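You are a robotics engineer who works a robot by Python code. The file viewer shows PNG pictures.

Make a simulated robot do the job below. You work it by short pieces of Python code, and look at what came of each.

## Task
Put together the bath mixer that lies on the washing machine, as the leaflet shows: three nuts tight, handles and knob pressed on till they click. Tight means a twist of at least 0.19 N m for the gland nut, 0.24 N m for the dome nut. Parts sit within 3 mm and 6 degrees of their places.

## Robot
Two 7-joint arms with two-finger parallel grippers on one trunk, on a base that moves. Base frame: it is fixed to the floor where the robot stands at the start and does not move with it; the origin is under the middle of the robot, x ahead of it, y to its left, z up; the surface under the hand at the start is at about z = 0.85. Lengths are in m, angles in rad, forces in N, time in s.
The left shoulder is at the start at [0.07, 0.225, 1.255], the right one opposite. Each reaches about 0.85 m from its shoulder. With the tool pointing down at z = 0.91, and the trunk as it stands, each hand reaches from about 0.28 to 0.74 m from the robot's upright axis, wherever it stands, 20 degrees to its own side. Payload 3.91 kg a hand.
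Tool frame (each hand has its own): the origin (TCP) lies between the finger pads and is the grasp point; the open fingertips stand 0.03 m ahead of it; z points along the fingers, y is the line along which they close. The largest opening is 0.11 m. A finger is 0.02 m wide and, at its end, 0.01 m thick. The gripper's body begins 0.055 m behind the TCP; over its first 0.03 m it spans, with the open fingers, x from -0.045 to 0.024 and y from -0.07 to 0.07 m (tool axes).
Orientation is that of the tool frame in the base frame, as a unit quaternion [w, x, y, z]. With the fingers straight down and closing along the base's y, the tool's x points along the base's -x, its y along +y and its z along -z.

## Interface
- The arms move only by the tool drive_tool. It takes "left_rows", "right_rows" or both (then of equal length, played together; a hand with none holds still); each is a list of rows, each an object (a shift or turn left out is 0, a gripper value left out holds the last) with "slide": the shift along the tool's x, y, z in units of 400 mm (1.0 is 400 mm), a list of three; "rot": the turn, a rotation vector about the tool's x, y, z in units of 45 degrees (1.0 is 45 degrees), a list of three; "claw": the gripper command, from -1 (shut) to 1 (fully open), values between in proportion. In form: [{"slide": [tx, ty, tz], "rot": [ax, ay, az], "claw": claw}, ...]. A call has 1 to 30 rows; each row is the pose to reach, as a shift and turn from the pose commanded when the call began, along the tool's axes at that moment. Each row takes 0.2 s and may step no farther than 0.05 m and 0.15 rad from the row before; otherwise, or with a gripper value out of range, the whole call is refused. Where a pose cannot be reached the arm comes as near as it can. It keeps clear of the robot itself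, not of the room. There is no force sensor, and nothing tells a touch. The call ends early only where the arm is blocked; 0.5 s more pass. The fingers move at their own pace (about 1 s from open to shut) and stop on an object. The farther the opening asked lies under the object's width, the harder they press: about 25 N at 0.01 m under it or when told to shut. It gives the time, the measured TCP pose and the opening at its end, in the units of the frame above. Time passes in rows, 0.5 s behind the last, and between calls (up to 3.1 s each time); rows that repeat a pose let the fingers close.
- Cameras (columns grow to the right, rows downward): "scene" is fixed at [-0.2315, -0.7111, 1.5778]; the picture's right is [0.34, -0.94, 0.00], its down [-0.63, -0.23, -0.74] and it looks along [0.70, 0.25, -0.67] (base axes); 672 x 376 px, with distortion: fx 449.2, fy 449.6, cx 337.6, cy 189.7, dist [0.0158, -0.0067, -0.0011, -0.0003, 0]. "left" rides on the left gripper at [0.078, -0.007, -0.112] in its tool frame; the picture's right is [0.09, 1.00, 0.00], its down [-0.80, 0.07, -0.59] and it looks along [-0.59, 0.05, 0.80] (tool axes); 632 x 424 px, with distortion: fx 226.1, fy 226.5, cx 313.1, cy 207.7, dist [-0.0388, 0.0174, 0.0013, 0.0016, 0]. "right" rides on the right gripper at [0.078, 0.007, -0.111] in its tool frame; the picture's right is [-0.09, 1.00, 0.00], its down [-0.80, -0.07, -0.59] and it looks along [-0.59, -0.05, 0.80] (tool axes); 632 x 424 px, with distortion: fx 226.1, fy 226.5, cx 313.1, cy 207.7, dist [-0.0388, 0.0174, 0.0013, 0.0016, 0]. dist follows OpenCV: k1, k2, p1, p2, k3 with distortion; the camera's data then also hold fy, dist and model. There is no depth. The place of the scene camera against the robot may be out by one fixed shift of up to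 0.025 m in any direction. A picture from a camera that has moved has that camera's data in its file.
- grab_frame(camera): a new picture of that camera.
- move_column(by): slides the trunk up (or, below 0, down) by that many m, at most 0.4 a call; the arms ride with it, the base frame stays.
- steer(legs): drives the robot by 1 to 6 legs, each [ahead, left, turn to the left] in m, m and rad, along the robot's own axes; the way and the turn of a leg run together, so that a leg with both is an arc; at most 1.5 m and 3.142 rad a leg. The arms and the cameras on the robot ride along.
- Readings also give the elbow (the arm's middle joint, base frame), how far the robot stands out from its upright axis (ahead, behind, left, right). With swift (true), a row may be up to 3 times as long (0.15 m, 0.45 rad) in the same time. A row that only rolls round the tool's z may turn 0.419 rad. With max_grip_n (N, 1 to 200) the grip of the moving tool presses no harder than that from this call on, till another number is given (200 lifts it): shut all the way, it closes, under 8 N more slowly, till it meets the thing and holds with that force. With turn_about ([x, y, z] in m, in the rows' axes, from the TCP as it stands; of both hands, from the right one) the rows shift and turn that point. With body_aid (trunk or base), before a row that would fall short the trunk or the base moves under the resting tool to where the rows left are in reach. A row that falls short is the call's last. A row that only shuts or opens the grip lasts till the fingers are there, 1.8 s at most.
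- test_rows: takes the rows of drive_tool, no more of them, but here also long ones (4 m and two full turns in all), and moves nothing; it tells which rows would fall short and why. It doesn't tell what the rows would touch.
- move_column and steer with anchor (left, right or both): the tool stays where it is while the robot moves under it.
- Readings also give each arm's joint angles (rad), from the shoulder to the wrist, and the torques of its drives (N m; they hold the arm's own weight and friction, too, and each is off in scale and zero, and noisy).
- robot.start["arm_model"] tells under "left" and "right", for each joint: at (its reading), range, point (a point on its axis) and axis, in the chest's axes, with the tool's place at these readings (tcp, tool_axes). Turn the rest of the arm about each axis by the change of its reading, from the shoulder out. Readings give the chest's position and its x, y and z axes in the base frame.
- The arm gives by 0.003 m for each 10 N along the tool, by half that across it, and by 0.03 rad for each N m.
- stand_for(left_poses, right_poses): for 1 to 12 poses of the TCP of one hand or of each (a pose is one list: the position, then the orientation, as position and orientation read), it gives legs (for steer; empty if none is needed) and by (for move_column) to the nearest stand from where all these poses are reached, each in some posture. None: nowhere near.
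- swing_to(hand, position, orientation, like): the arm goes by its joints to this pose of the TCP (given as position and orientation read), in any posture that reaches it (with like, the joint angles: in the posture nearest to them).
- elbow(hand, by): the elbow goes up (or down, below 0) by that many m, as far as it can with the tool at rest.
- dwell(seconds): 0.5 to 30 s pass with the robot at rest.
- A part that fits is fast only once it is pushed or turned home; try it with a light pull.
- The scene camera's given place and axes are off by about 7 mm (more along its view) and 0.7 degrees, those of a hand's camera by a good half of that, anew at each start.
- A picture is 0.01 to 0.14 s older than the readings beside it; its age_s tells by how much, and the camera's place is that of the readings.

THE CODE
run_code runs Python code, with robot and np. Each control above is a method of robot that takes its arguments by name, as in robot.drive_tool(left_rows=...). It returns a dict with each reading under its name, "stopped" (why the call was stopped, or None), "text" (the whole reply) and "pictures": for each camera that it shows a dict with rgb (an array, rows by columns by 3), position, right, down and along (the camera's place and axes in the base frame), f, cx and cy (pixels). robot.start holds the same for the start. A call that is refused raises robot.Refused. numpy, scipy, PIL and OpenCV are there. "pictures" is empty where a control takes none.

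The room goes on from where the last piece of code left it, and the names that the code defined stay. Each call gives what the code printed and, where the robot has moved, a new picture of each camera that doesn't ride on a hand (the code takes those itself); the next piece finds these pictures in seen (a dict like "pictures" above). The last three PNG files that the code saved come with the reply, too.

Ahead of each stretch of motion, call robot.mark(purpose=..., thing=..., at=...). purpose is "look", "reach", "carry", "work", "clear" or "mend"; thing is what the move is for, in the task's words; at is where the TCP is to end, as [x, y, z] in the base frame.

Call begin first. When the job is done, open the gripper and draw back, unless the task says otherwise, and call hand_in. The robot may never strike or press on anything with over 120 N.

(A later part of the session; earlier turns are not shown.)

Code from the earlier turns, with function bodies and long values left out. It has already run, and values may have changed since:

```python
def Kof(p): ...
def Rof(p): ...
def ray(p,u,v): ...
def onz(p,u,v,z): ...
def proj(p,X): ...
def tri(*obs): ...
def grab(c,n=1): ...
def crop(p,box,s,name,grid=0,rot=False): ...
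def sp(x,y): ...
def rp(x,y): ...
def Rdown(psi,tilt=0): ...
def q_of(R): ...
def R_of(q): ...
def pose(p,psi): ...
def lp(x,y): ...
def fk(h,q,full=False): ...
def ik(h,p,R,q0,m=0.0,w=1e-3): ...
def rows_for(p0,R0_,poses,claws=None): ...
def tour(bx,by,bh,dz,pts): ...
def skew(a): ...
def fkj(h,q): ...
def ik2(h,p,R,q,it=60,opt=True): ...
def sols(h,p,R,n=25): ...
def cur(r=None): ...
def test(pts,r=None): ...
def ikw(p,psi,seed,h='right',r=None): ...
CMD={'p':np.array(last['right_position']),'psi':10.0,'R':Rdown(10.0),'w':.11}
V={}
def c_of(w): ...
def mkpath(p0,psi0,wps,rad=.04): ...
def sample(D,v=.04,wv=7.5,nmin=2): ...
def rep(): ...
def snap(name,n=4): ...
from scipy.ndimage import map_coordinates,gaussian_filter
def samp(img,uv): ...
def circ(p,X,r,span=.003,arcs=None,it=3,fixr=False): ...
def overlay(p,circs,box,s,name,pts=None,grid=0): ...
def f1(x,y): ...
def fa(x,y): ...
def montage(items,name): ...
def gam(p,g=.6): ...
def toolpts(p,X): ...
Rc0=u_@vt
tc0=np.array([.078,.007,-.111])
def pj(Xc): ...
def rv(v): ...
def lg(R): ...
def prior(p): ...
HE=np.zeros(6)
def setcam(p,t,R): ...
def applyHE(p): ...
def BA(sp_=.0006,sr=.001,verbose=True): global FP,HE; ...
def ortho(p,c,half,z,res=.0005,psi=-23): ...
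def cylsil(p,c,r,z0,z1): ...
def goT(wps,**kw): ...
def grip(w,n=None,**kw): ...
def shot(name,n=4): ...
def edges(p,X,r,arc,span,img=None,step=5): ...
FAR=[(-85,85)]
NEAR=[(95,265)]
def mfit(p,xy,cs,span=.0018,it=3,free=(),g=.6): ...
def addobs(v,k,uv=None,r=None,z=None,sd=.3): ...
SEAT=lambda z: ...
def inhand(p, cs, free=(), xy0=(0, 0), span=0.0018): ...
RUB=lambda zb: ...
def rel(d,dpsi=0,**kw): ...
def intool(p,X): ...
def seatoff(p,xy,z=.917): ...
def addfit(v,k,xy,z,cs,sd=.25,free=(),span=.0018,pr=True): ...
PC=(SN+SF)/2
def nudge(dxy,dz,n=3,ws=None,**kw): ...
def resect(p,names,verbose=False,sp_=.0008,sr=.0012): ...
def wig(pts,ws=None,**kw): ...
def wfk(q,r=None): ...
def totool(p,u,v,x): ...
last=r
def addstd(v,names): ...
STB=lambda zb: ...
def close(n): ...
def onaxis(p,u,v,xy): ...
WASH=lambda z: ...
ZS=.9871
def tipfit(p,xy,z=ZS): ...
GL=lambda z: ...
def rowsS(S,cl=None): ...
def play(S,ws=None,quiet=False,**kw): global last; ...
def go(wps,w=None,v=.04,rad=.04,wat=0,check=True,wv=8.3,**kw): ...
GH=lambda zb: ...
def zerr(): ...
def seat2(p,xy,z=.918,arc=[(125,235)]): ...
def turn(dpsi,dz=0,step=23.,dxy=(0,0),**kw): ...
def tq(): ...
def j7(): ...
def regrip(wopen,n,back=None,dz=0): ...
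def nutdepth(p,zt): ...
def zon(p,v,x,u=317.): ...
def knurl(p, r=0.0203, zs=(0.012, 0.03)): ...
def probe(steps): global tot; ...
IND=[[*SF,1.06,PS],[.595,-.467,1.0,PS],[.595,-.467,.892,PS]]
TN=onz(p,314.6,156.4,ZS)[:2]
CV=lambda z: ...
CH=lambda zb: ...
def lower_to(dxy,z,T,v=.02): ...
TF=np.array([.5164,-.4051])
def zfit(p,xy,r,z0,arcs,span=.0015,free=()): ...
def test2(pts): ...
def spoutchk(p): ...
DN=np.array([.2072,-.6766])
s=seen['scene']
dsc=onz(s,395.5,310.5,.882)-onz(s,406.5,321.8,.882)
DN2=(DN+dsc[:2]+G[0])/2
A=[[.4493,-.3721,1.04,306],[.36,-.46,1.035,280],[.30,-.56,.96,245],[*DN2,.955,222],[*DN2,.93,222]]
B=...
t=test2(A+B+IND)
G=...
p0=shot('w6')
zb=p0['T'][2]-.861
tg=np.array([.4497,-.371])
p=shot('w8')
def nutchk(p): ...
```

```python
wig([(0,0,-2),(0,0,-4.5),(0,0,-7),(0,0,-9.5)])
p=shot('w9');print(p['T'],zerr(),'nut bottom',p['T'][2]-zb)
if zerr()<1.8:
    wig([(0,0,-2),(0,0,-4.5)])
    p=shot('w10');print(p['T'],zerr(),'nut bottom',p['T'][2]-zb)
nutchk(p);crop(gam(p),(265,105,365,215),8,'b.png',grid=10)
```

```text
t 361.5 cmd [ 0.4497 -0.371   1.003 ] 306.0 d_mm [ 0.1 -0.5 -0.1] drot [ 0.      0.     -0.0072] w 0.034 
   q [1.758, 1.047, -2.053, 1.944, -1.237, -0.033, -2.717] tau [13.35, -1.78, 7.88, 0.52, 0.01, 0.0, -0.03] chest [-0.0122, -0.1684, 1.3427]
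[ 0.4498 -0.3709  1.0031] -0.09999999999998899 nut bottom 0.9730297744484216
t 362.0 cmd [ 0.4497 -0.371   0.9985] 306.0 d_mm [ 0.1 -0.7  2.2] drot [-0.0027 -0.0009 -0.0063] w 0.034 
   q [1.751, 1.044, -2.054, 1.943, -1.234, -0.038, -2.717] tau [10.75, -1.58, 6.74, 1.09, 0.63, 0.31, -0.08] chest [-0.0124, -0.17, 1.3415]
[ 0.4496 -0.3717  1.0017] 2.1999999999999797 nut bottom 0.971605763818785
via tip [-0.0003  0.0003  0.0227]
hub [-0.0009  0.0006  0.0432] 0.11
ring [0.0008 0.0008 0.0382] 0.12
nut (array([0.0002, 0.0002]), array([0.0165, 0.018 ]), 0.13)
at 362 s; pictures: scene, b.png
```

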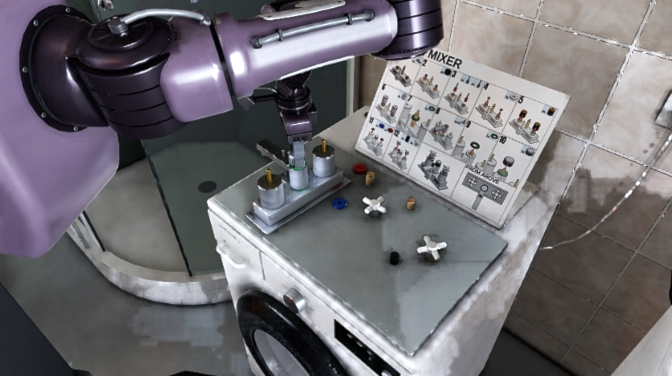

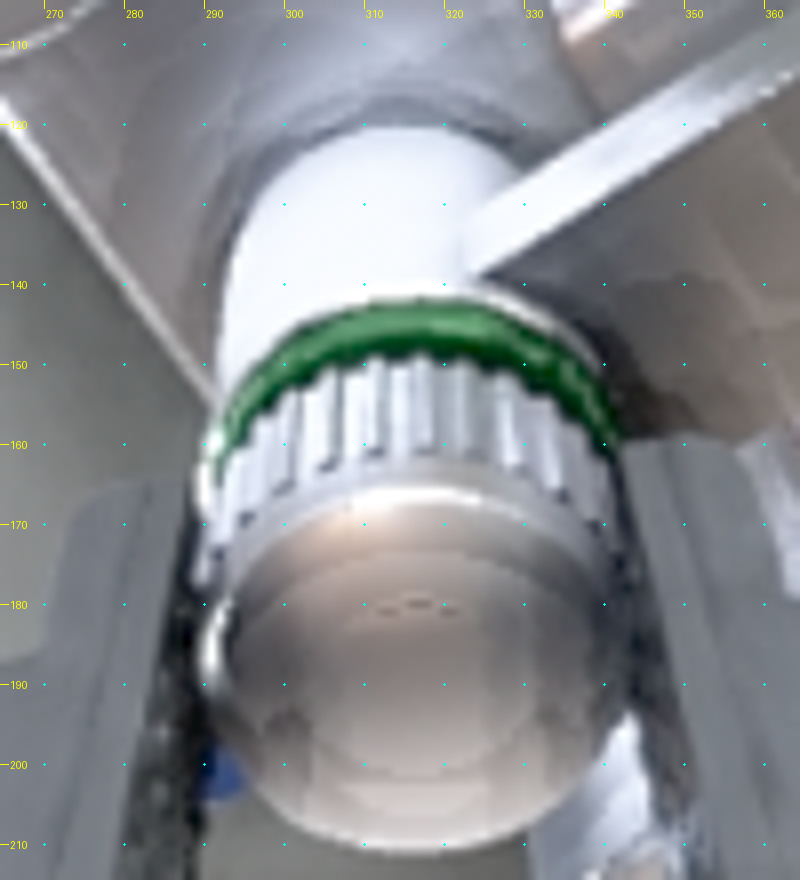

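```python
robot.mark(purpose='work',thing='dome nut',at=[.4493,-.3714,.995])
tot=0
turn(-320,dz=-2.5);tot+=320
p=shot('x0');print(p['T'],zerr(),'nut bottom',p['T'][2]-zb,'tq',tq(),j7())
print('nut',inhand(p,[(.0165,zb-.02,FAR),(.018,zb,[(130,230)])],xy0=(-.0003,.0003)))
crop(gam(p),(265,105,365,215),8,'b.png',grid=10)
```

```text
t 365.3 cmd [ 0.4497 -0.371   0.996 ] -14.0 d_mm [ 0.  -0.1  3.6] drot [-0.002   0.0002  0.0038] w 0.034 
   q [1.478, 1.082, -1.723, 1.911, -1.365, -0.122, 2.808] tau [11.56, -0.74, 7.15, 1.29, 1.13, 0.15, -0.02] chest [-0.0137, -0.1697, 1.3439]
[ 0.449  -0.3712  0.9995] 3.6000000000000476 nut bottom 0.969408588700189 tq -0.02 2.808
nut (array([0.0003, 0.0005]), array([0.0165, 0.018 ]), 0.15)
at 365 s; pictures: scene, b.png
```

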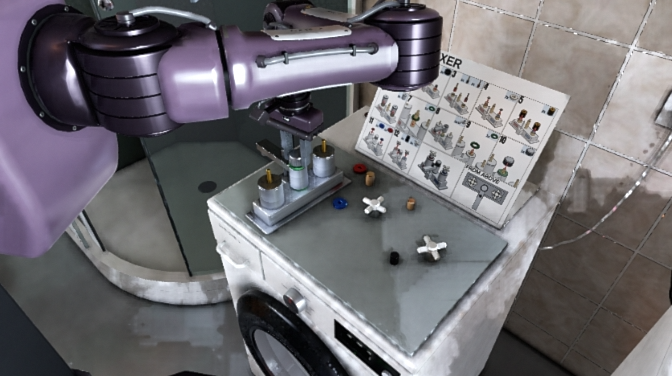

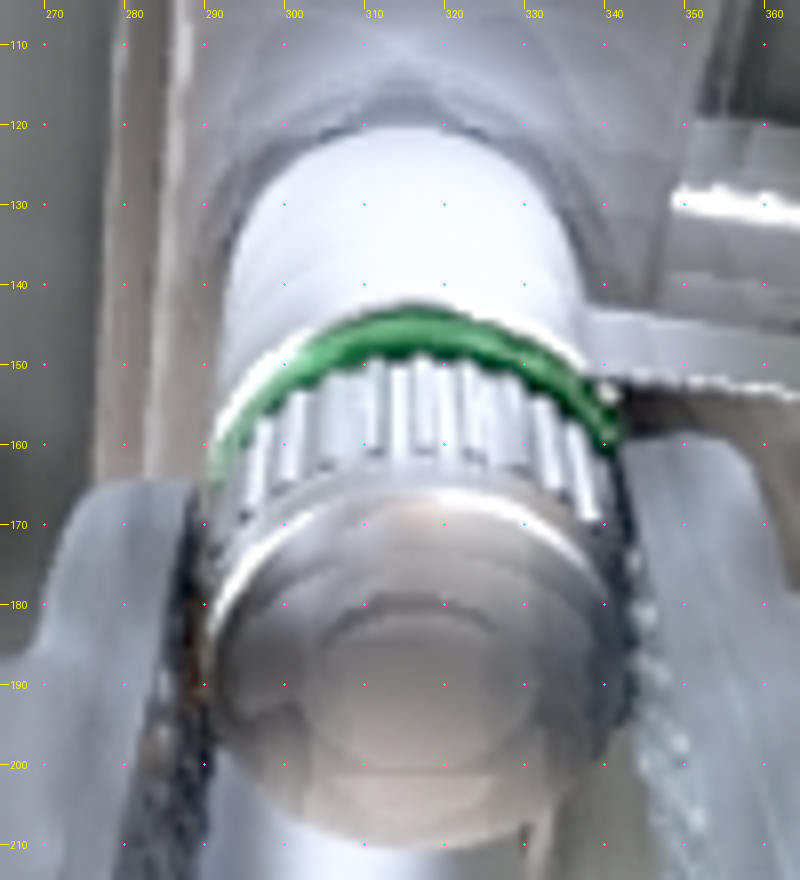

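```python
def stroke(up,ang,dz,n=200,back=None):
    global tot
    back=back if back is not None else min(325,np.degrees(j7()+2.75))
    k=int(np.ceil(back/23.));c=CMD['p']+[0,0,up*1e-3];a=CMD['psi']
    S=[[*c,a],[*c,a]]+[[*c,a+back*(i+1)/k] for i in range(k)]
    play(np.array(S),[None,.045]+[None]*k,quiet=True)
    close(n)
    p=shot('x1a',2)
    if ang:
        turn(-ang,dz=dz);tot+=ang
    p=shot('x1');print('tot',tot,'T',p['T'],'zerr',round(zerr(),1),'tq',tq(),'j7',j7())
    return p
p=stroke(4.4,320,-2.3)
montage([(gam(V['x1a']),(265,115,365,215),6),(gam(p),(265,115,365,215),6)],'b.png')
```

```text
t 370.4 cmd [ 0.4497 -0.371   1.0004] 304.4 d_mm [-0.1  0.2 -0.3] drot [0.0036 0.0026 0.0029] w 0.0345 
   q [1.866, 1.012, -2.204, 1.951, -1.157, 0.005, -2.676] tau [13.6, -1.55, 7.36, 0.36, -0.06, 0.01, -0.04] chest [-0.0118, -0.1702, 1.3433]
t 373.8 cmd [ 0.4497 -0.371   0.9981] -15.6 d_mm [-0.5 -0.6  1. ] drot [-0.0017  0.0023 -0.0014] w 0.0345 
   q [1.478, 1.079, -1.735, 1.908, -1.354, -0.122, 2.838] tau [12.46, -0.08, 8.51, 1.6, 0.89, 0.07, 0.02] chest [-0.012, -0.1695, 1.3464]
tot 640 T [ 0.4486 -0.3715  0.999 ] zerr 1.0 tq 0.02 j7 2.838
at 374 s; pictures: scene, b.png
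```

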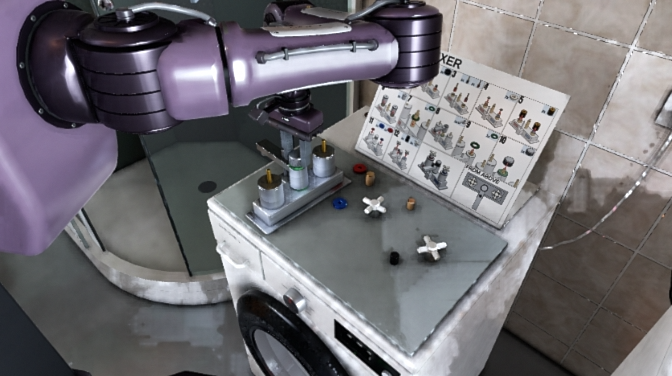

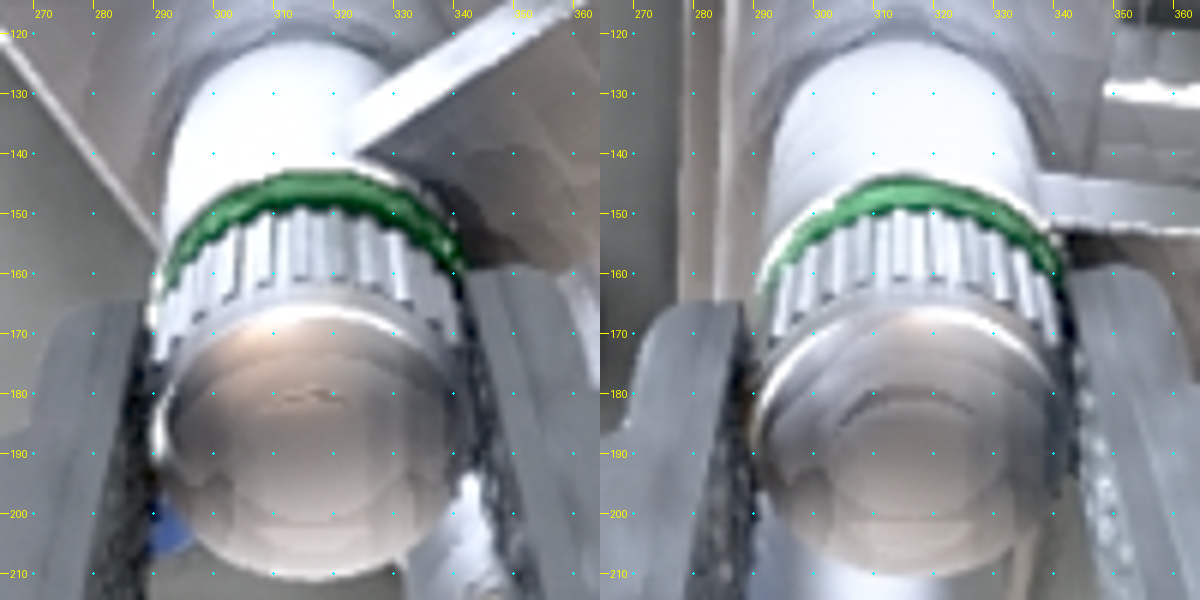

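```python
for i in range(2):
    p=stroke(.8,320,-1.5)
    print(inhand(p,[(.0165,.011,FAR)],xy0=(0,.0003),span=.0025))
    if abs(tq())>.12: break
montage([(gam(V['x1a']),(265,115,365,215),6),(gam(p),(265,115,365,215),6)],'b.png')
```

```text
t 379.0 cmd [ 0.4497 -0.371   0.9989] 304.6 d_mm [-0.7  0.   0.9] drot [0.0001 0.0045 0.0035] w 0.0341 
   q [1.843, 1.009, -2.187, 1.943, -1.162, -0.002, -2.684] tau [14.14, -1.49, 8.24, -0.26, 0.36, -0.26, -0.08] chest [-0.0128, -0.1703, 1.3441]
t 382.2 cmd [ 0.4497 -0.371   0.9974] -15.4 d_mm [-0.8  0.3 -0.5] drot [-0.0054  0.0048 -0.0023] w 0.0341 
   q [1.503, 1.079, -1.754, 1.915, -1.356, -0.113, 2.845] tau [13.2, -0.09, 8.72, 1.28, 0.63, 0.16, -0.01] chest [-0.0119, -0.17, 1.3424]
tot 960 T [ 0.4491 -0.3708  0.9982] zerr -0.5 tq -0.01 j7 2.845
(array([-0.0005,  0.0005]), array([0.0165]), 0.28)
t 387.4 cmd [ 0.4497 -0.371   0.9982] 305.2 d_mm [-0.7  0.1  0.8] drot [0.0045 0.0044 0.0007] w 0.0342 
   q [1.824, 1.016, -2.168, 1.939, -1.168, -0.009, -2.7] tau [14.22, -1.21, 8.25, 0.06, 0.41, -0.43, 0.01] chest [-0.0114, -0.1692, 1.3457]
t 390.7 cmd [ 0.4497 -0.371   0.9967] -14.8 d_mm [-2.2  0.  -0.6] drot [-0.002   0.0003 -0.0063] w 0.0342 
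   q [1.464, 1.08, -1.724, 1.906, -1.353, -0.133, 2.827] tau [12.17, 0.06, 7.71, 1.42, 0.62, 0.0, 0.05] chest [-0.0134, -0.1687, 1.3468]
tot 1280 T [ 0.4482 -0.3709  0.9965] zerr -0.6 tq 0.05 j7 2.827
(array([0.0002, 0.0005]), array([0.0165]), 0.22)
at 391 s; pictures: scene, b.png
```

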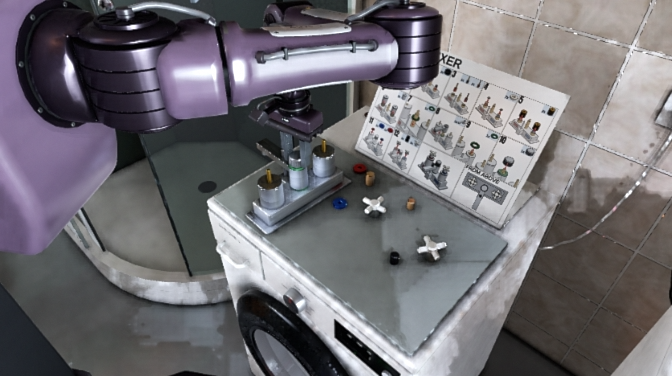

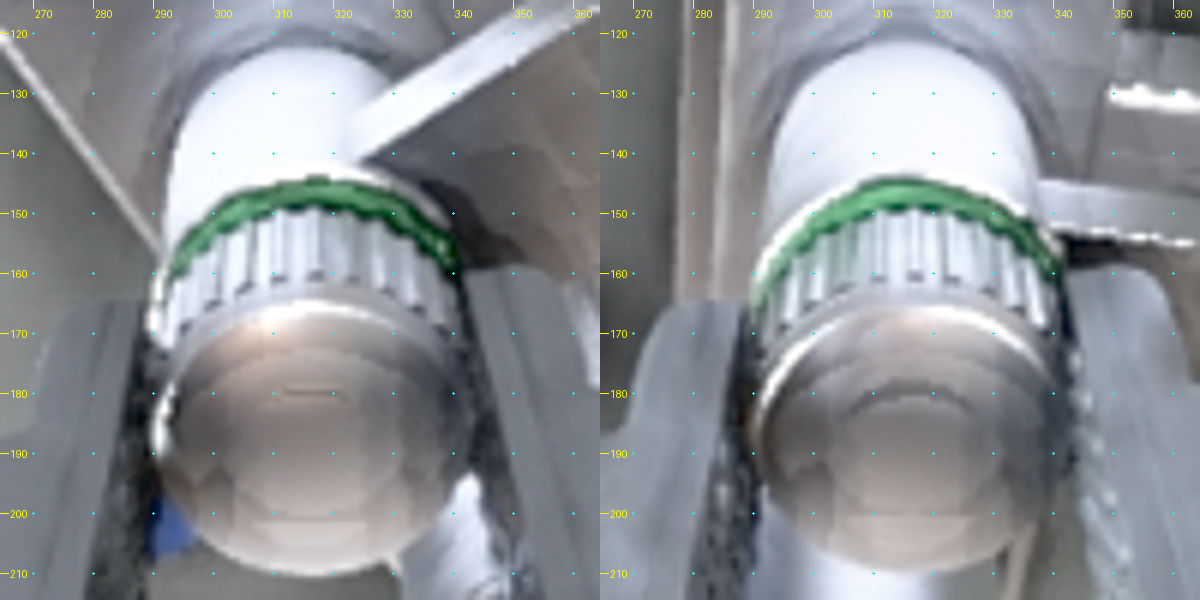

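```python
def knurl2(p,r=.018,zs=(.017,.028),N=24):
    th=np.radians(np.arange(-45,45.01,.25));I=0
    for z in np.linspace(*zs,12):
        Pt=np.c_[r*np.cos(th),.0003+r*np.sin(th),z+0*th];I=I+samp(p['rgb'].astype(float),pj((Pt-tc0-HE[:3])@(rv(HE[3:])@Rc0))).mean(1)
    I=(I-gaussian_filter(I,30))*np.hanning(len(th));ns=np.arange(16,40);A=np.array([np.sum(I*np.exp(1j*n*th)) for n in ns]);k=np.abs(A).argmax()
    return int(ns[k]),round(float(np.degrees(np.angle(A[list(ns).index(N)]))/N),2)
print(knurl2(V['x1a']),knurl2(V['x1']))
def probe2(steps,lim=.12):
    global tot
    for a in steps:
        turn(-a,dz=-1.3*a/360 if a>30 else 0,quiet=True);tot+=a;q,R=cur();p=shot('x2',2)
        print(round(tot),'tau7',tq(),'w',last['right_width'],'lag',round(lg(R@CMD['R'].T)[2],4),'j7',j7(),knurl2(p),'Tz',round(p['T'][2],4),round(zerr(),1))
        if abs(tq())>lim: return True
p=stroke(.6,0,0);print(knurl2(p))
probe2([160,160])
crop(gam(V['x2']),(265,115,365,215),7,'b.png',grid=10)
```

```text
(30, 6.25) (37, 5.9)
t 395.6 cmd [ 0.4497 -0.371   0.9973] 304.7 d_mm [-0.4 -0.1 -0.1] drot [-0.0026  0.0036  0.0043] w 0.0345 
   q [1.857, 1.004, -2.204, 1.944, -1.155, 0.002, -2.681] tau [14.16, -2.35, 7.92, 0.12, 0.21, -0.26, 0.05] chest [-0.0128, -0.1699, 1.3426]
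tot 1280 T [ 0.4498 -0.3712  0.9971] zerr -0.1 tq 0.05 j7 -2.681
(30, 1.6)
1440 tau7 0.18 w 0.0345 lag -0.0 j7 0.065 (20, -3.23) Tz 0.9971 0.2
at 398 s; pictures: scene, b.png
```

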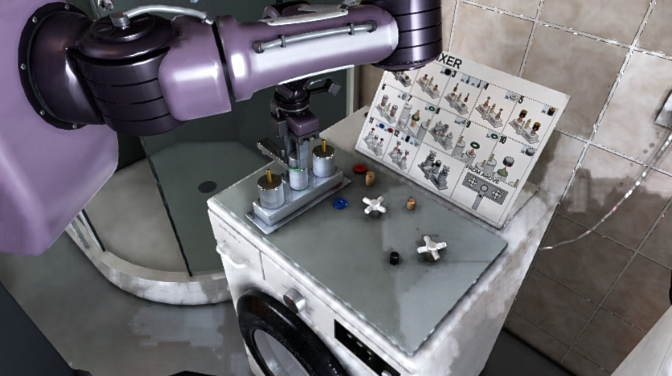

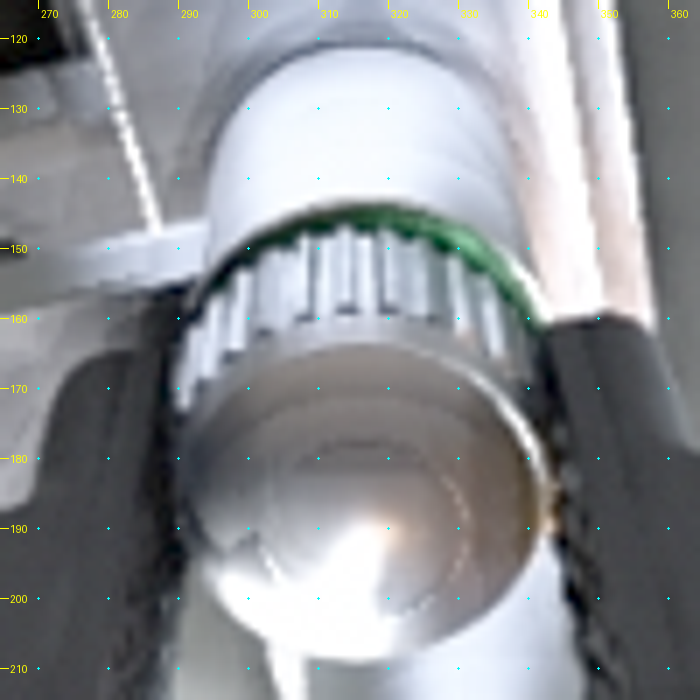

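```python
import functools
def knurl2(p,r=.0178,zs=(.0155,.0175),N=28):
    th=np.radians(np.arange(-45,45.01,.25));best=None
    for z0 in np.arange(.012,.022,.0005):
        Pt=np.c_[r*np.cos(th),.0003+r*np.sin(th),z0+0*th];I=samp(p['rgb'].astype(float),pj((Pt-tc0-HE[:3])@(rv(HE[3:])@Rc0))).mean(1)
        I=(I-gaussian_filter(I,30))*np.hanning(len(th));A=np.sum(I*np.exp(1j*N*th))
        if best is None or abs(A)>abs(best): best=A
    return round(float(np.degrees(np.angle(best))/N),1)
V['x2_0']=V['x2'];V['x1_0']=V['x1']
print(knurl2(V['x1']),knurl2(V['x2']))
ims=[V['x1'],V['x2']]
for a in(15,15):
    probe2([a],lim=9);ims.append(V['x2'])
montage([(gam(q),(290,140,342,180),6.5) for q in ims],'b.png')
```

```text
-3.8 6.4
1455 tau7 0.15 w 0.0339 lag -0.0007 j7 0.319 -5.5 Tz 0.9972 0.3
1470 tau7 0.36 w 0.0344 lag 0.0076 j7 0.576 1.2 Tz 0.9971 0.2
at 399 s; pictures: scene, b.png
```

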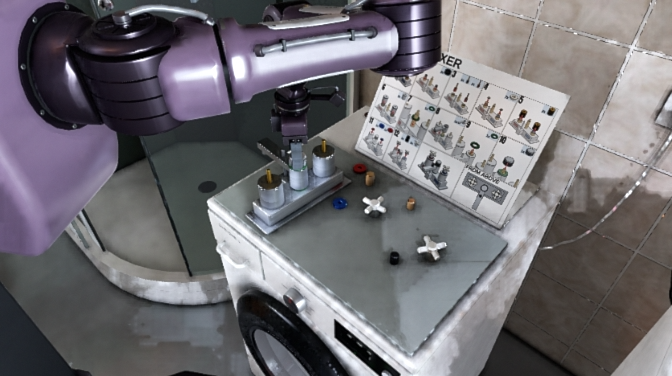

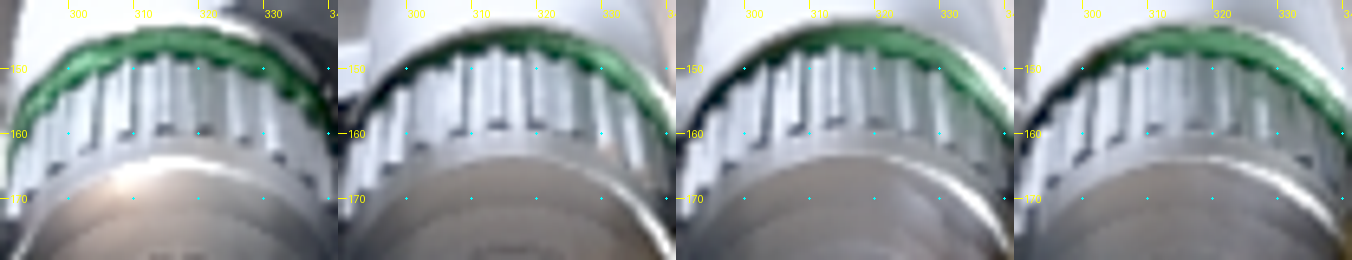

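```python
ims=[V['x2']]
for a in(4,4,4,4,4):
    probe2([a],lim=9);ims.append(V['x2'])
montage([(gam(q),(298,145,334,170),6) for q in ims],'b.png')
```

```text
1474 tau7 0.3 w 0.0346 lag 0.0108 j7 0.641 -2.5 Tz 0.9973 1.2
1478 tau7 0.26 w 0.0348 lag 0.0118 j7 0.705 -6.4 Tz 0.9971 1.2
1482 tau7 0.18 w 0.0348 lag 0.0089 j7 0.785 2.3 Tz 0.9978 1.2
1486 tau7 0.1 w 0.0347 lag 0.009 j7 0.85 -1.3 Tz 0.9975 -0.0
1490 tau7 0.12 w 0.0341 lag 0.0066 j7 0.92 5.6 Tz 0.9974 -0.1
at 401 s; pictures: scene, b.png
```

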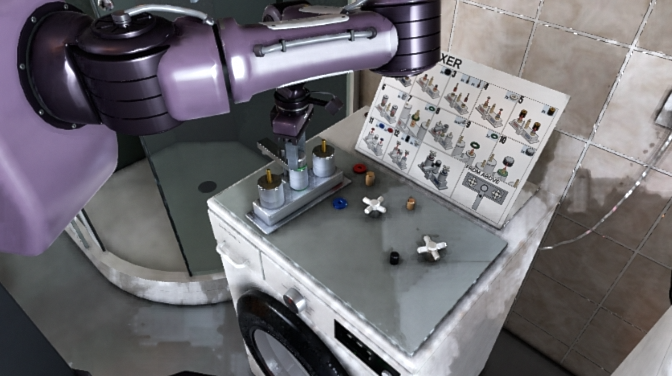

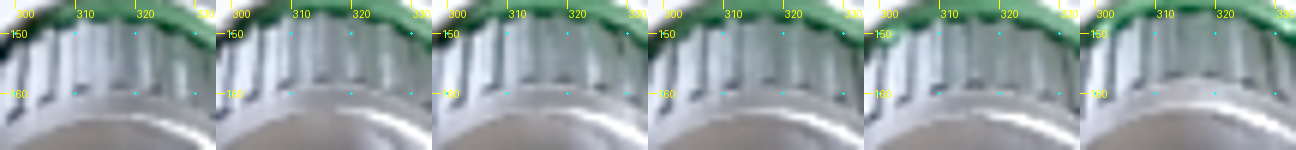

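```python
for a in(3,2.5,2.5,2.5):
    probe2([a],lim=9)
    if tq()>.42: break
```

```text
1493 tau7 0.2 w 0.0339 lag 0.0038 j7 0.976 2.7 Tz 0.9968 -0.0
1496 tau7 0.39 w 0.034 lag 0.0135 j7 1.009 0.2 Tz 0.9976 -0.0
1498 tau7 0.33 w 0.034 lag 0.0147 j7 1.049 -1.8 Tz 0.9971 -0.0
1500 tau7 0.37 w 0.0347 lag 0.0145 j7 1.089 -4.3 Tz 0.9966 -0.0
at 403 s; pictures: scene
```

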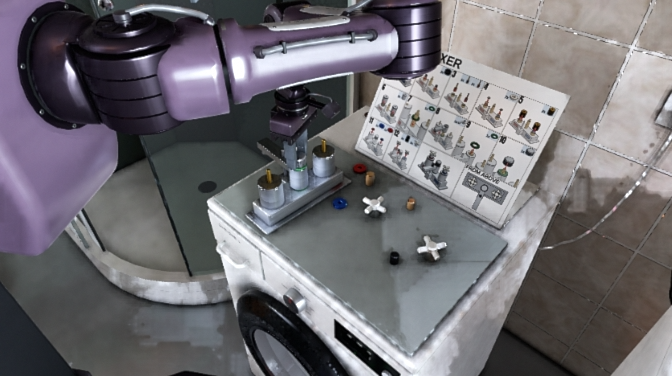

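```python
s=seen['scene'];Bp=onz(s,497,228,.853);nn=np.array([np.cos(np.radians(-22)),np.sin(np.radians(-22)),0]);tt=np.array([-nn[1],nn[0],0])
o,d=ray(s,571,94);Tp=o+d*((Bp-o)@tt)/(d@tt);print(Bp,Tp,Bp@nn,Tp@nn,'lean',np.degrees(np.arctan2((Tp-Bp)@nn,Tp[2]-Bp[2])))
RD=np.array([.5950,-.4672]);BD=np.array([.461,-.4633])
A=[[.4497,-.371,1.03,85],[.53,-.46,1.03,108],[*RD,.985,120],[*RD,.93,120]]
B=[[*RD,.8915,120],[*RD,1.03,120],[*TF,1.03,120],[*TF,.985,120],[*TF,1.03,120],[*BD,1.0,80],[*BD,.8915,63.5],[*BD,1.03,63.5],[*TN,1.03,63.5],[*TN,.985,63.5]]
print(CMD['psi'],test2(A+B))
crop(grab('scene',4),(250,130,390,230),8,'a.png')
```

```text
[ 0.5228 -0.8129  0.853 ] [ 0.7098 -0.8884  1.0971] 0.7892218321448311 0.9908985247269854 lean 39.56814935285271
84.2272071729713 every row is in reach
at 403 s; pictures: scene, a.png
```

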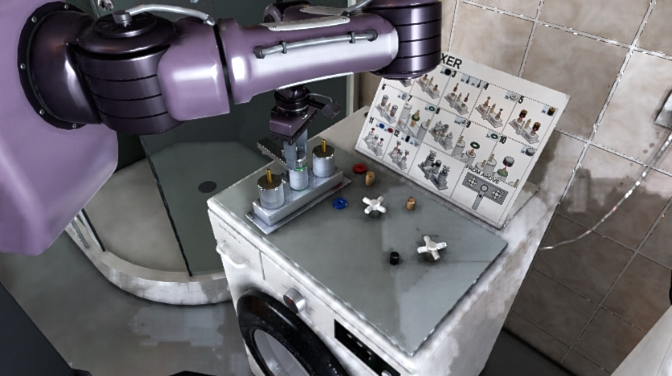

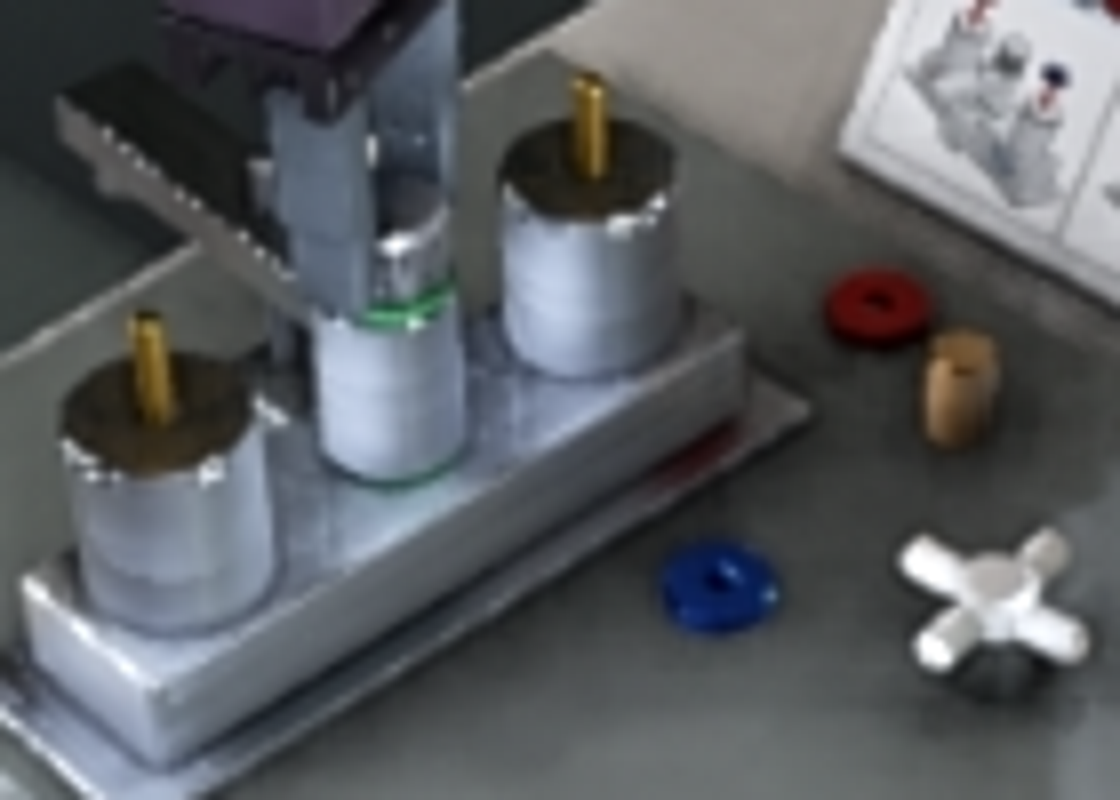

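```python
robot.mark(purpose='clear',thing='dome nut',at=[.4497,-.371,1.03])
grip(.046)
robot.mark(purpose='reach',thing='red disc',at=[*RD,.8915])
go([[.4497,-.371,1.035,86],[.53,-.455,1.032,108],[*RD,.995,120],[*RD,.93,120]],rad=.025)
p=shot('y1');print(p['T'])
G=mfit(p,RD,[(.0157,.866,FAR),(.0046,.866,NEAR)],free=[0,1]);print(G,intool(p,[*G[0],.866]))
crop(p,(0,0,632,424),2,'a.png');overlay(gam(p),[([*G[0],.866],G[1][0]),([*G[0],.866],G[1][1])],(280,115,350,185),10,'b.png')
```

```text
t 403.9 cmd [ 0.4497 -0.371   0.9967] 84.2 d_mm [ 0.4  0.3 -0. ] drot [0.0003 0.0056 0.0003] w 0.0464 
   q [1.567, 1.073, -1.845, 1.916, -1.307, -0.096, 1.108] tau [12.97, 0.08, 7.81, 1.06, -0.1, -0.01, 0.03] chest [-0.0132, -0.1687, 1.3461]
t 406.4 cmd [ 0.595  -0.4672  0.93  ] 120.0 d_mm [ 0.5  0.8 -1.1] drot [ 0.001   0.0017 -0.0028] w 0.0464 
   q [1.52, 0.801, -2.073, 1.093, -1.066, 0.206, 0.007] tau [18.52, 1.27, 6.1, -0.98, -0.01, -0.09, 0.03] chest [-0.0112, -0.1697, 1.3471]
[ 0.5964 -0.4671  0.9286]
(array([ 0.5949, -0.4668]), array([0.0159, 0.0047]), 0.13) [-0.0009  0.001   0.0626]
at 406 s; pictures: scene, a.png, b.png
```

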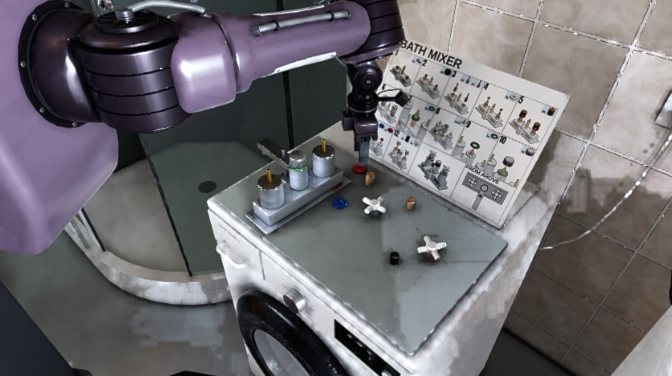

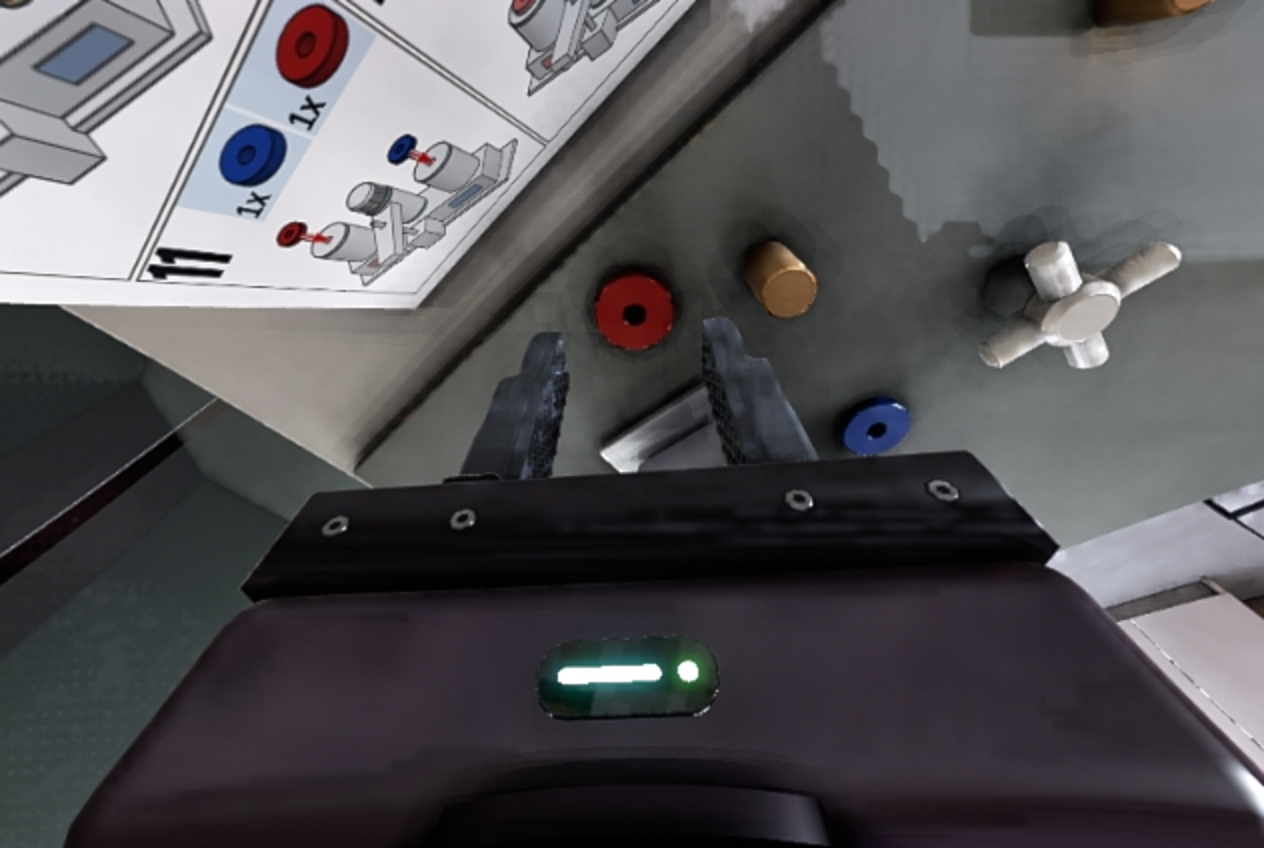

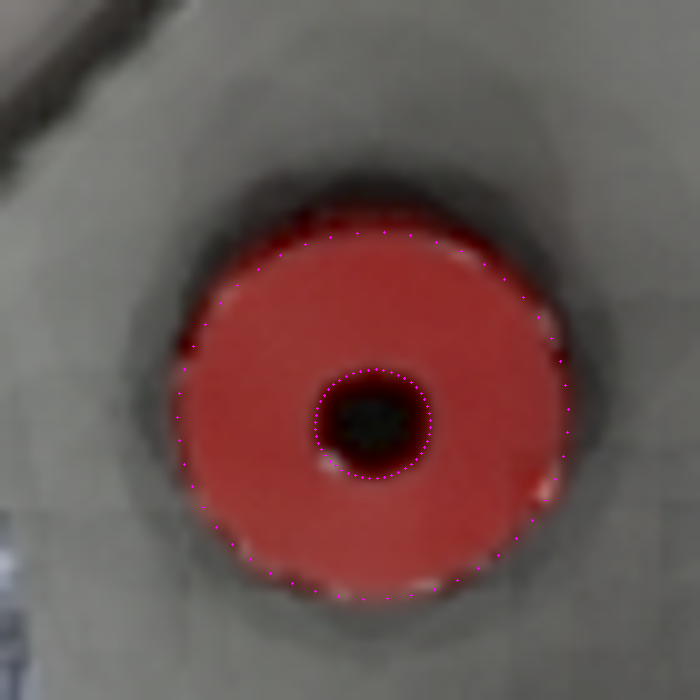

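```python
lower_to((-.8,.8),.8918,p['T'],v=.015);print(zerr())
close(200)
p0=shot('y2')
robot.mark(purpose='carry',thing='red disc',at=[*TF,.986])
wig([(0,0,2),(0,0,7),(0,0,14)])
p=shot('y3');print(p0['T'],p['T'])
zb=p0['T'][2]-.861
for q in(p0,p): print(inhand(q,[(.0158,zb-.005,FAR),(.0046,zb-.005,NEAR),(.0158,zb,[(135,225)])],free=[0,1,2],xy0=(0,.0003)))
montage([(gam(p0),(275,135,355,210),7),(gam(p),(275,135,355,210),7)],'a.png')
```

```text
t 407.7 cmd [ 0.5939 -0.4669  0.8932] 120.0 d_mm [-0.  -0.8 -1. ] drot [ 0.001   0.0017 -0.0028] w 0.0464 
   q [1.433, 0.757, -2.072, 1.018, -0.998, 0.209, 0.0] tau [18.43, 1.59, 5.6, -0.98, 0.0, -0.09, 0.02] chest [-0.0114, -0.1698, 1.3471]
-0.964957852738868
t 408.9 cmd [ 0.5939 -0.4669  0.8932] 120.0 d_mm [ 0.3 -0.6 -0.8] drot [ 0.003   0.0052 -0.0018] w 0.0311 
   q [1.433, 0.756, -2.072, 1.014, -1.0, 0.215, -0.002] tau [18.32, 1.17, 5.39, -1.41, -0.07, -0.01, -0.01] chest [-0.0114, -0.1697, 1.3471]
t 409.9 cmd [ 0.5939 -0.4669  0.9072] 120.0 d_mm [ 0.8 -0.6 -0.6] drot [ 0.003   0.0052 -0.    ] w 0.0311 
   q [1.463, 0.777, -2.065, 1.045, -1.03, 0.208, -0.002] tau [18.15, 0.63, 5.82, -1.36, -0.15, 0.08, -0.07] chest [-0.0116, -0.1698, 1.3471]
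[ 0.5945 -0.4679  0.893 ] [ 0.5948 -0.4681  0.9068]
(array([0.0001, 0.0002]), array([0.0162, 0.0044, 0.0142]), 0.18)
(array([-0.0001,  0.0001]), array([0.0161, 0.0046, 0.0165]), 0.13)
at 410 s; pictures: scene, a.png
```

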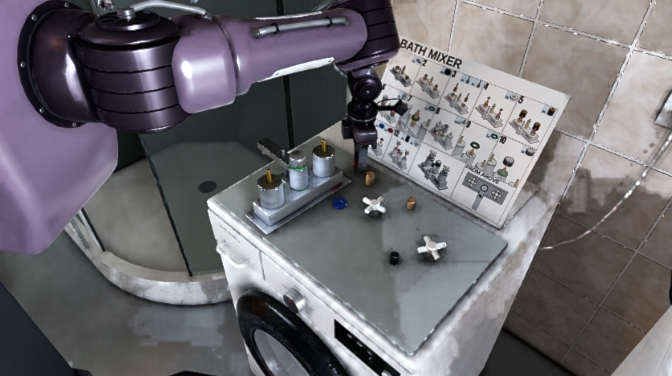

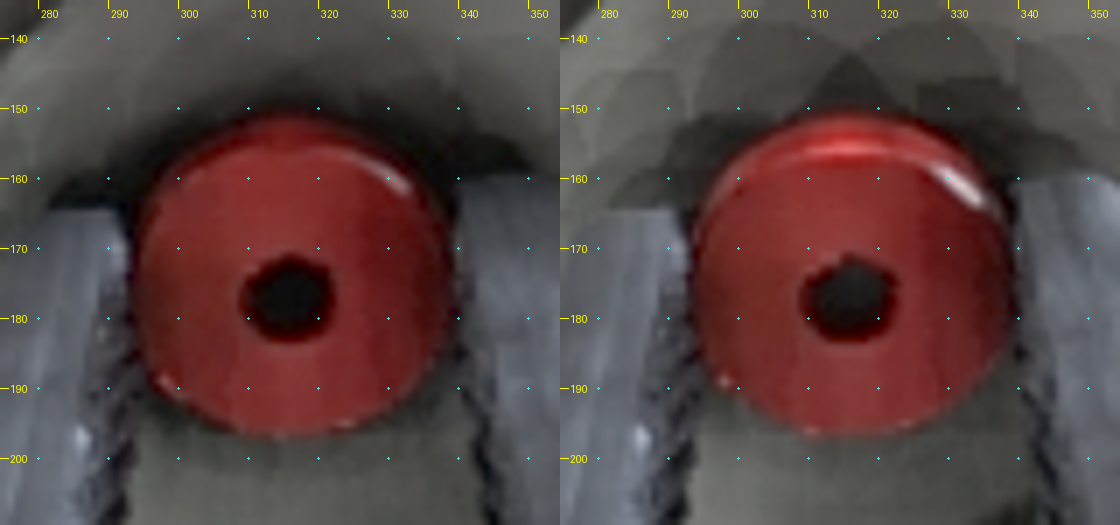

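```python
tg=TF+[.0003,.0005]
go([[.592,-.465,1.0,112],[.56,-.44,1.04,85],[*tg,1.042,63.5],[*tg,1.0215,63.5]],rad=.02,v=.025)
p=shot('y4');print(p['T'])
def discchk(p,me,other,nm):
    a=tipfit(p,other);print('via other tip',intool(p,[*(me+a[0]-other),ZS]),a[2])
    g=mfit(p,me,[(.026,.9545,[(100,260)])]);print('cover',intool(p,[*g[0],.955]),g[2])
    g2=mfit(p,me,[(.004,.9555,[(110,250)])],span=.001);print('spindle foot',intool(p,[*g2[0],.955]),g2[2])
    print('disc',inhand(p,[(.016,zb-.005,FAR),(.0046,zb-.005,NEAR)],xy0=(0,.0003)))
    overlay(gam(p),[([*(me+a[0]-other),ZS],.0039),([*(me+a[0]-other),.955],.004)],(275,110,355,210),9,nm)
discchk(p,TF,TN,'b.png');crop(p,(0,0,632,424),2,'a.png')
```

```text
t 413.0 cmd [ 0.5167 -0.4046  1.0215] 63.5 d_mm [-1.6 -0.1 -0.5] drot [0.0051 0.0032 0.0017] w 0.0311 
   q [1.758, 1.007, -2.009, 1.682, -1.278, 0.068, 1.302] tau [15.65, -1.01, 8.0, -0.18, -0.1, 0.0, -0.06] chest [-0.0122, -0.1697, 1.3447]
[ 0.5152 -0.4045  1.0211]
via other tip [ 0.     -0.0017  0.034 ] 0.14
cover [-0.0032 -0.0011  0.0661] 0.1
spindle foot [-0.0007 -0.0028  0.0661] 0.17
disc (array([0.    , 0.0002]), array([0.016 , 0.0046]), 0.2)
at 413 s; pictures: scene, b.png, a.png
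```

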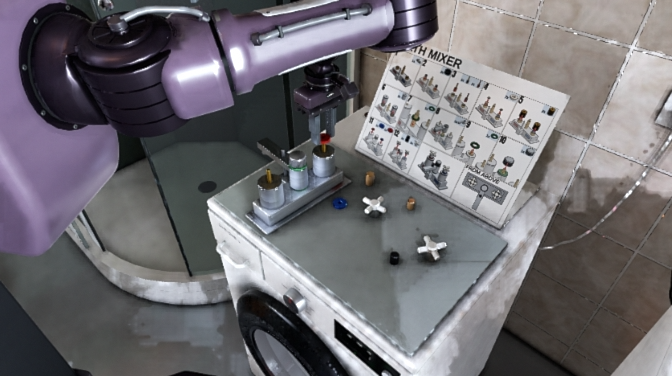

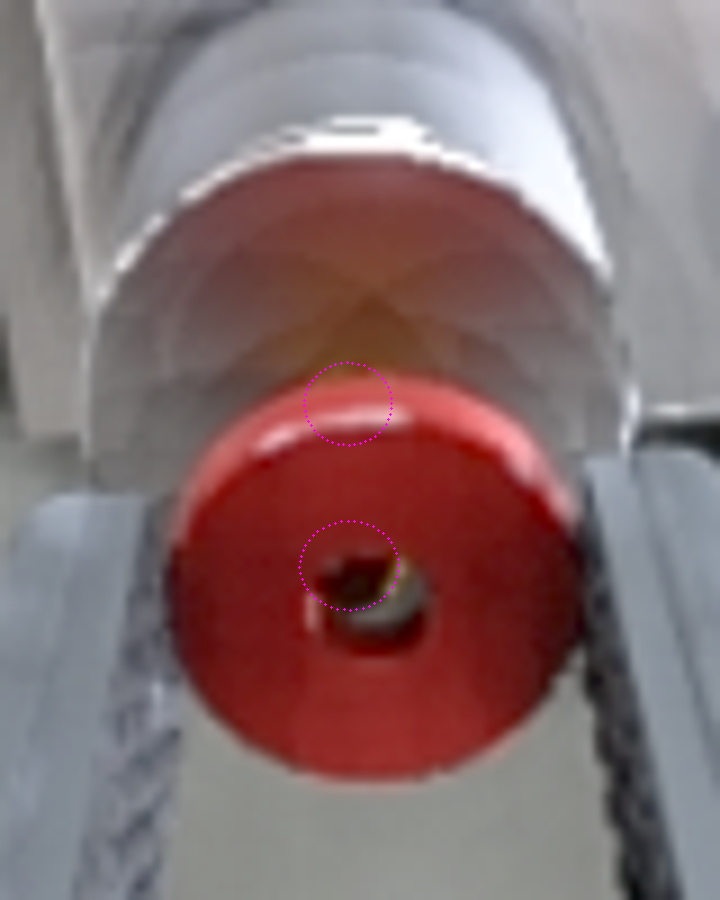

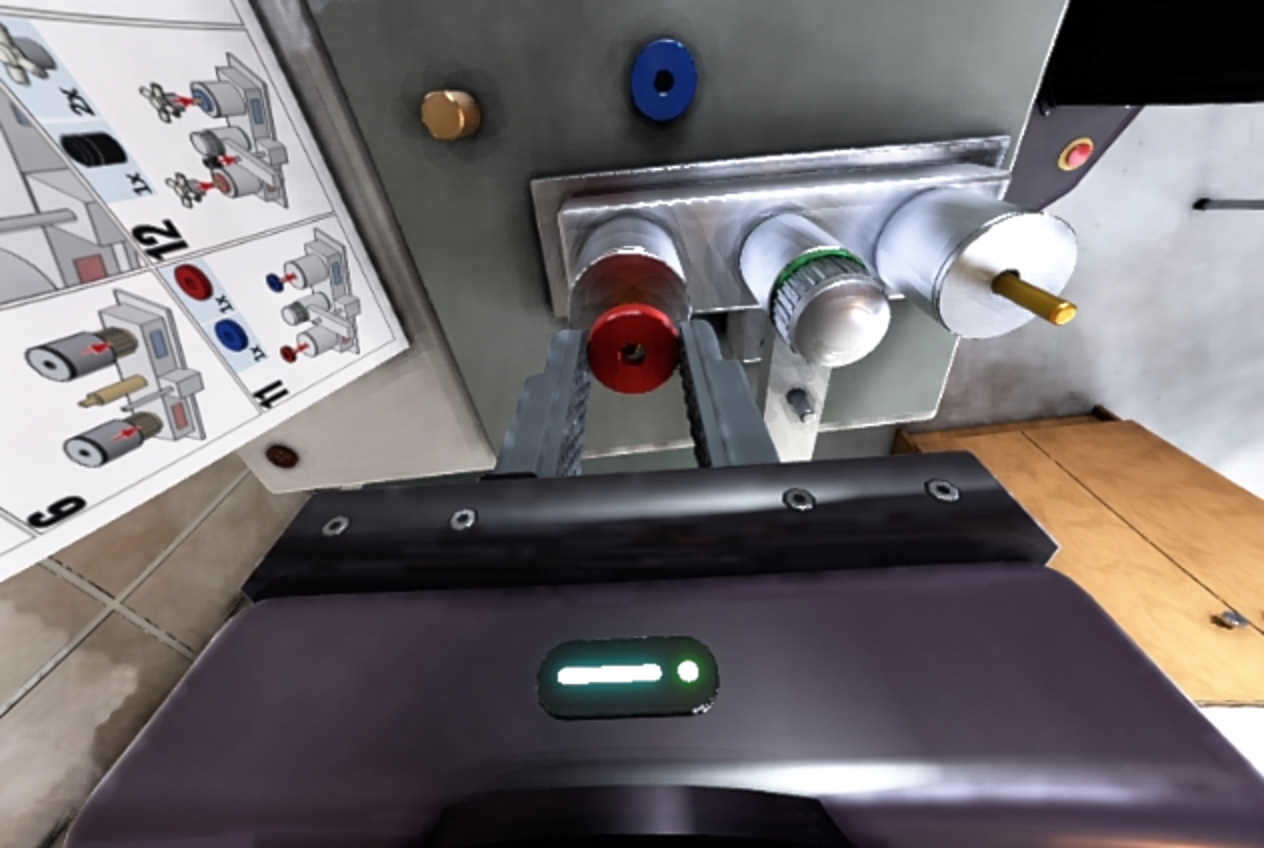

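```python
for r0 in(.0245,.026,.027):
    g=mfit(p,TF,[(r0,.955,[(85,275)])],free=[0],span=.0012);print(g,intool(p,[*g[0],.955]))
g=mfit(p,TF,[(.026,.9012,[(130,230)])],span=.0015);print('foot',g,intool(p,[*g[0],.9]))
print('tip',intool(p,[*mfit(p,TF+[-.0002,.0002],[(.0039,.9867,[(-10,80)])],span=.001)[0],ZS]))
overlay(gam(p),[([*TF,.955],.026),([*TF,.9012],.026),([*TF,ZS],.0039)],(275,100,355,200),10,'b.png')
```

```text
(array([ 0.5169, -0.4028]), array([0.0252]), 0.14) [-0.0021 -0.001   0.0661]
(array([ 0.517 , -0.4043]), array([0.0251]), 0.28) [-0.0008 -0.0018  0.0661]
(array([ 0.5153, -0.4047]), array([0.0254]), 0.29) [ 0.0003 -0.0004  0.0661]
foot (array([ 0.516 , -0.4049]), array([0.026]), 0.62) [ 0.0004 -0.0014  0.1211]
tip [-0.0002 -0.0024  0.034 ]
at 413 s; pictures: b.png
```

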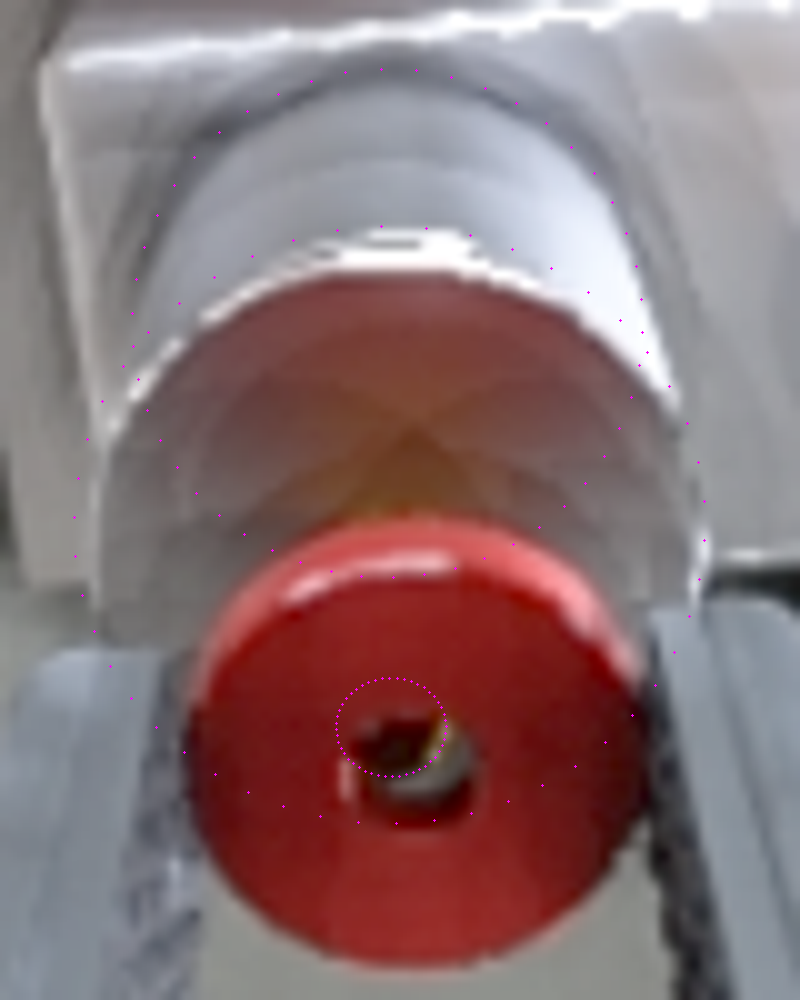

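```python
wig([(0,-1.6,0),(0,-1.6,-.7),(0,-1.6,-2.5),(0,-1.6,-4.5),(0,-1.6,-7),(0,-1.6,-9)])
p=shot('y5');print(p['T'],zerr())
a=tipfit(p,TF);print(intool(p,[*a[0],ZS]),a[2]);print('disc',inhand(p,[(.016,zb-.005,FAR)],xy0=(0,.0003)))
crop(gam(p),(275,130,355,210),9,'b.png',grid=10)
```

```text
t 414.6 cmd [ 0.5181 -0.4053  1.0125] 63.5 d_mm [-0.3 -0.3 -0.3] drot [0.0034 0.0021 0.0017] w 0.0311 
   q [1.737, 0.998, -2.012, 1.662, -1.258, 0.061, 1.292] tau [14.83, -1.36, 7.81, -0.28, 0.04, -0.1, -0.06] chest [-0.0125, -0.1696, 1.3447]
[ 0.5185 -0.4049  1.0123] -0.300000000000189
[0.001  0.0011 0.0252] 0.12
disc (array([0.0003, 0.0002]), array([0.016]), 0.11)
at 415 s; pictures: scene, b.png
```

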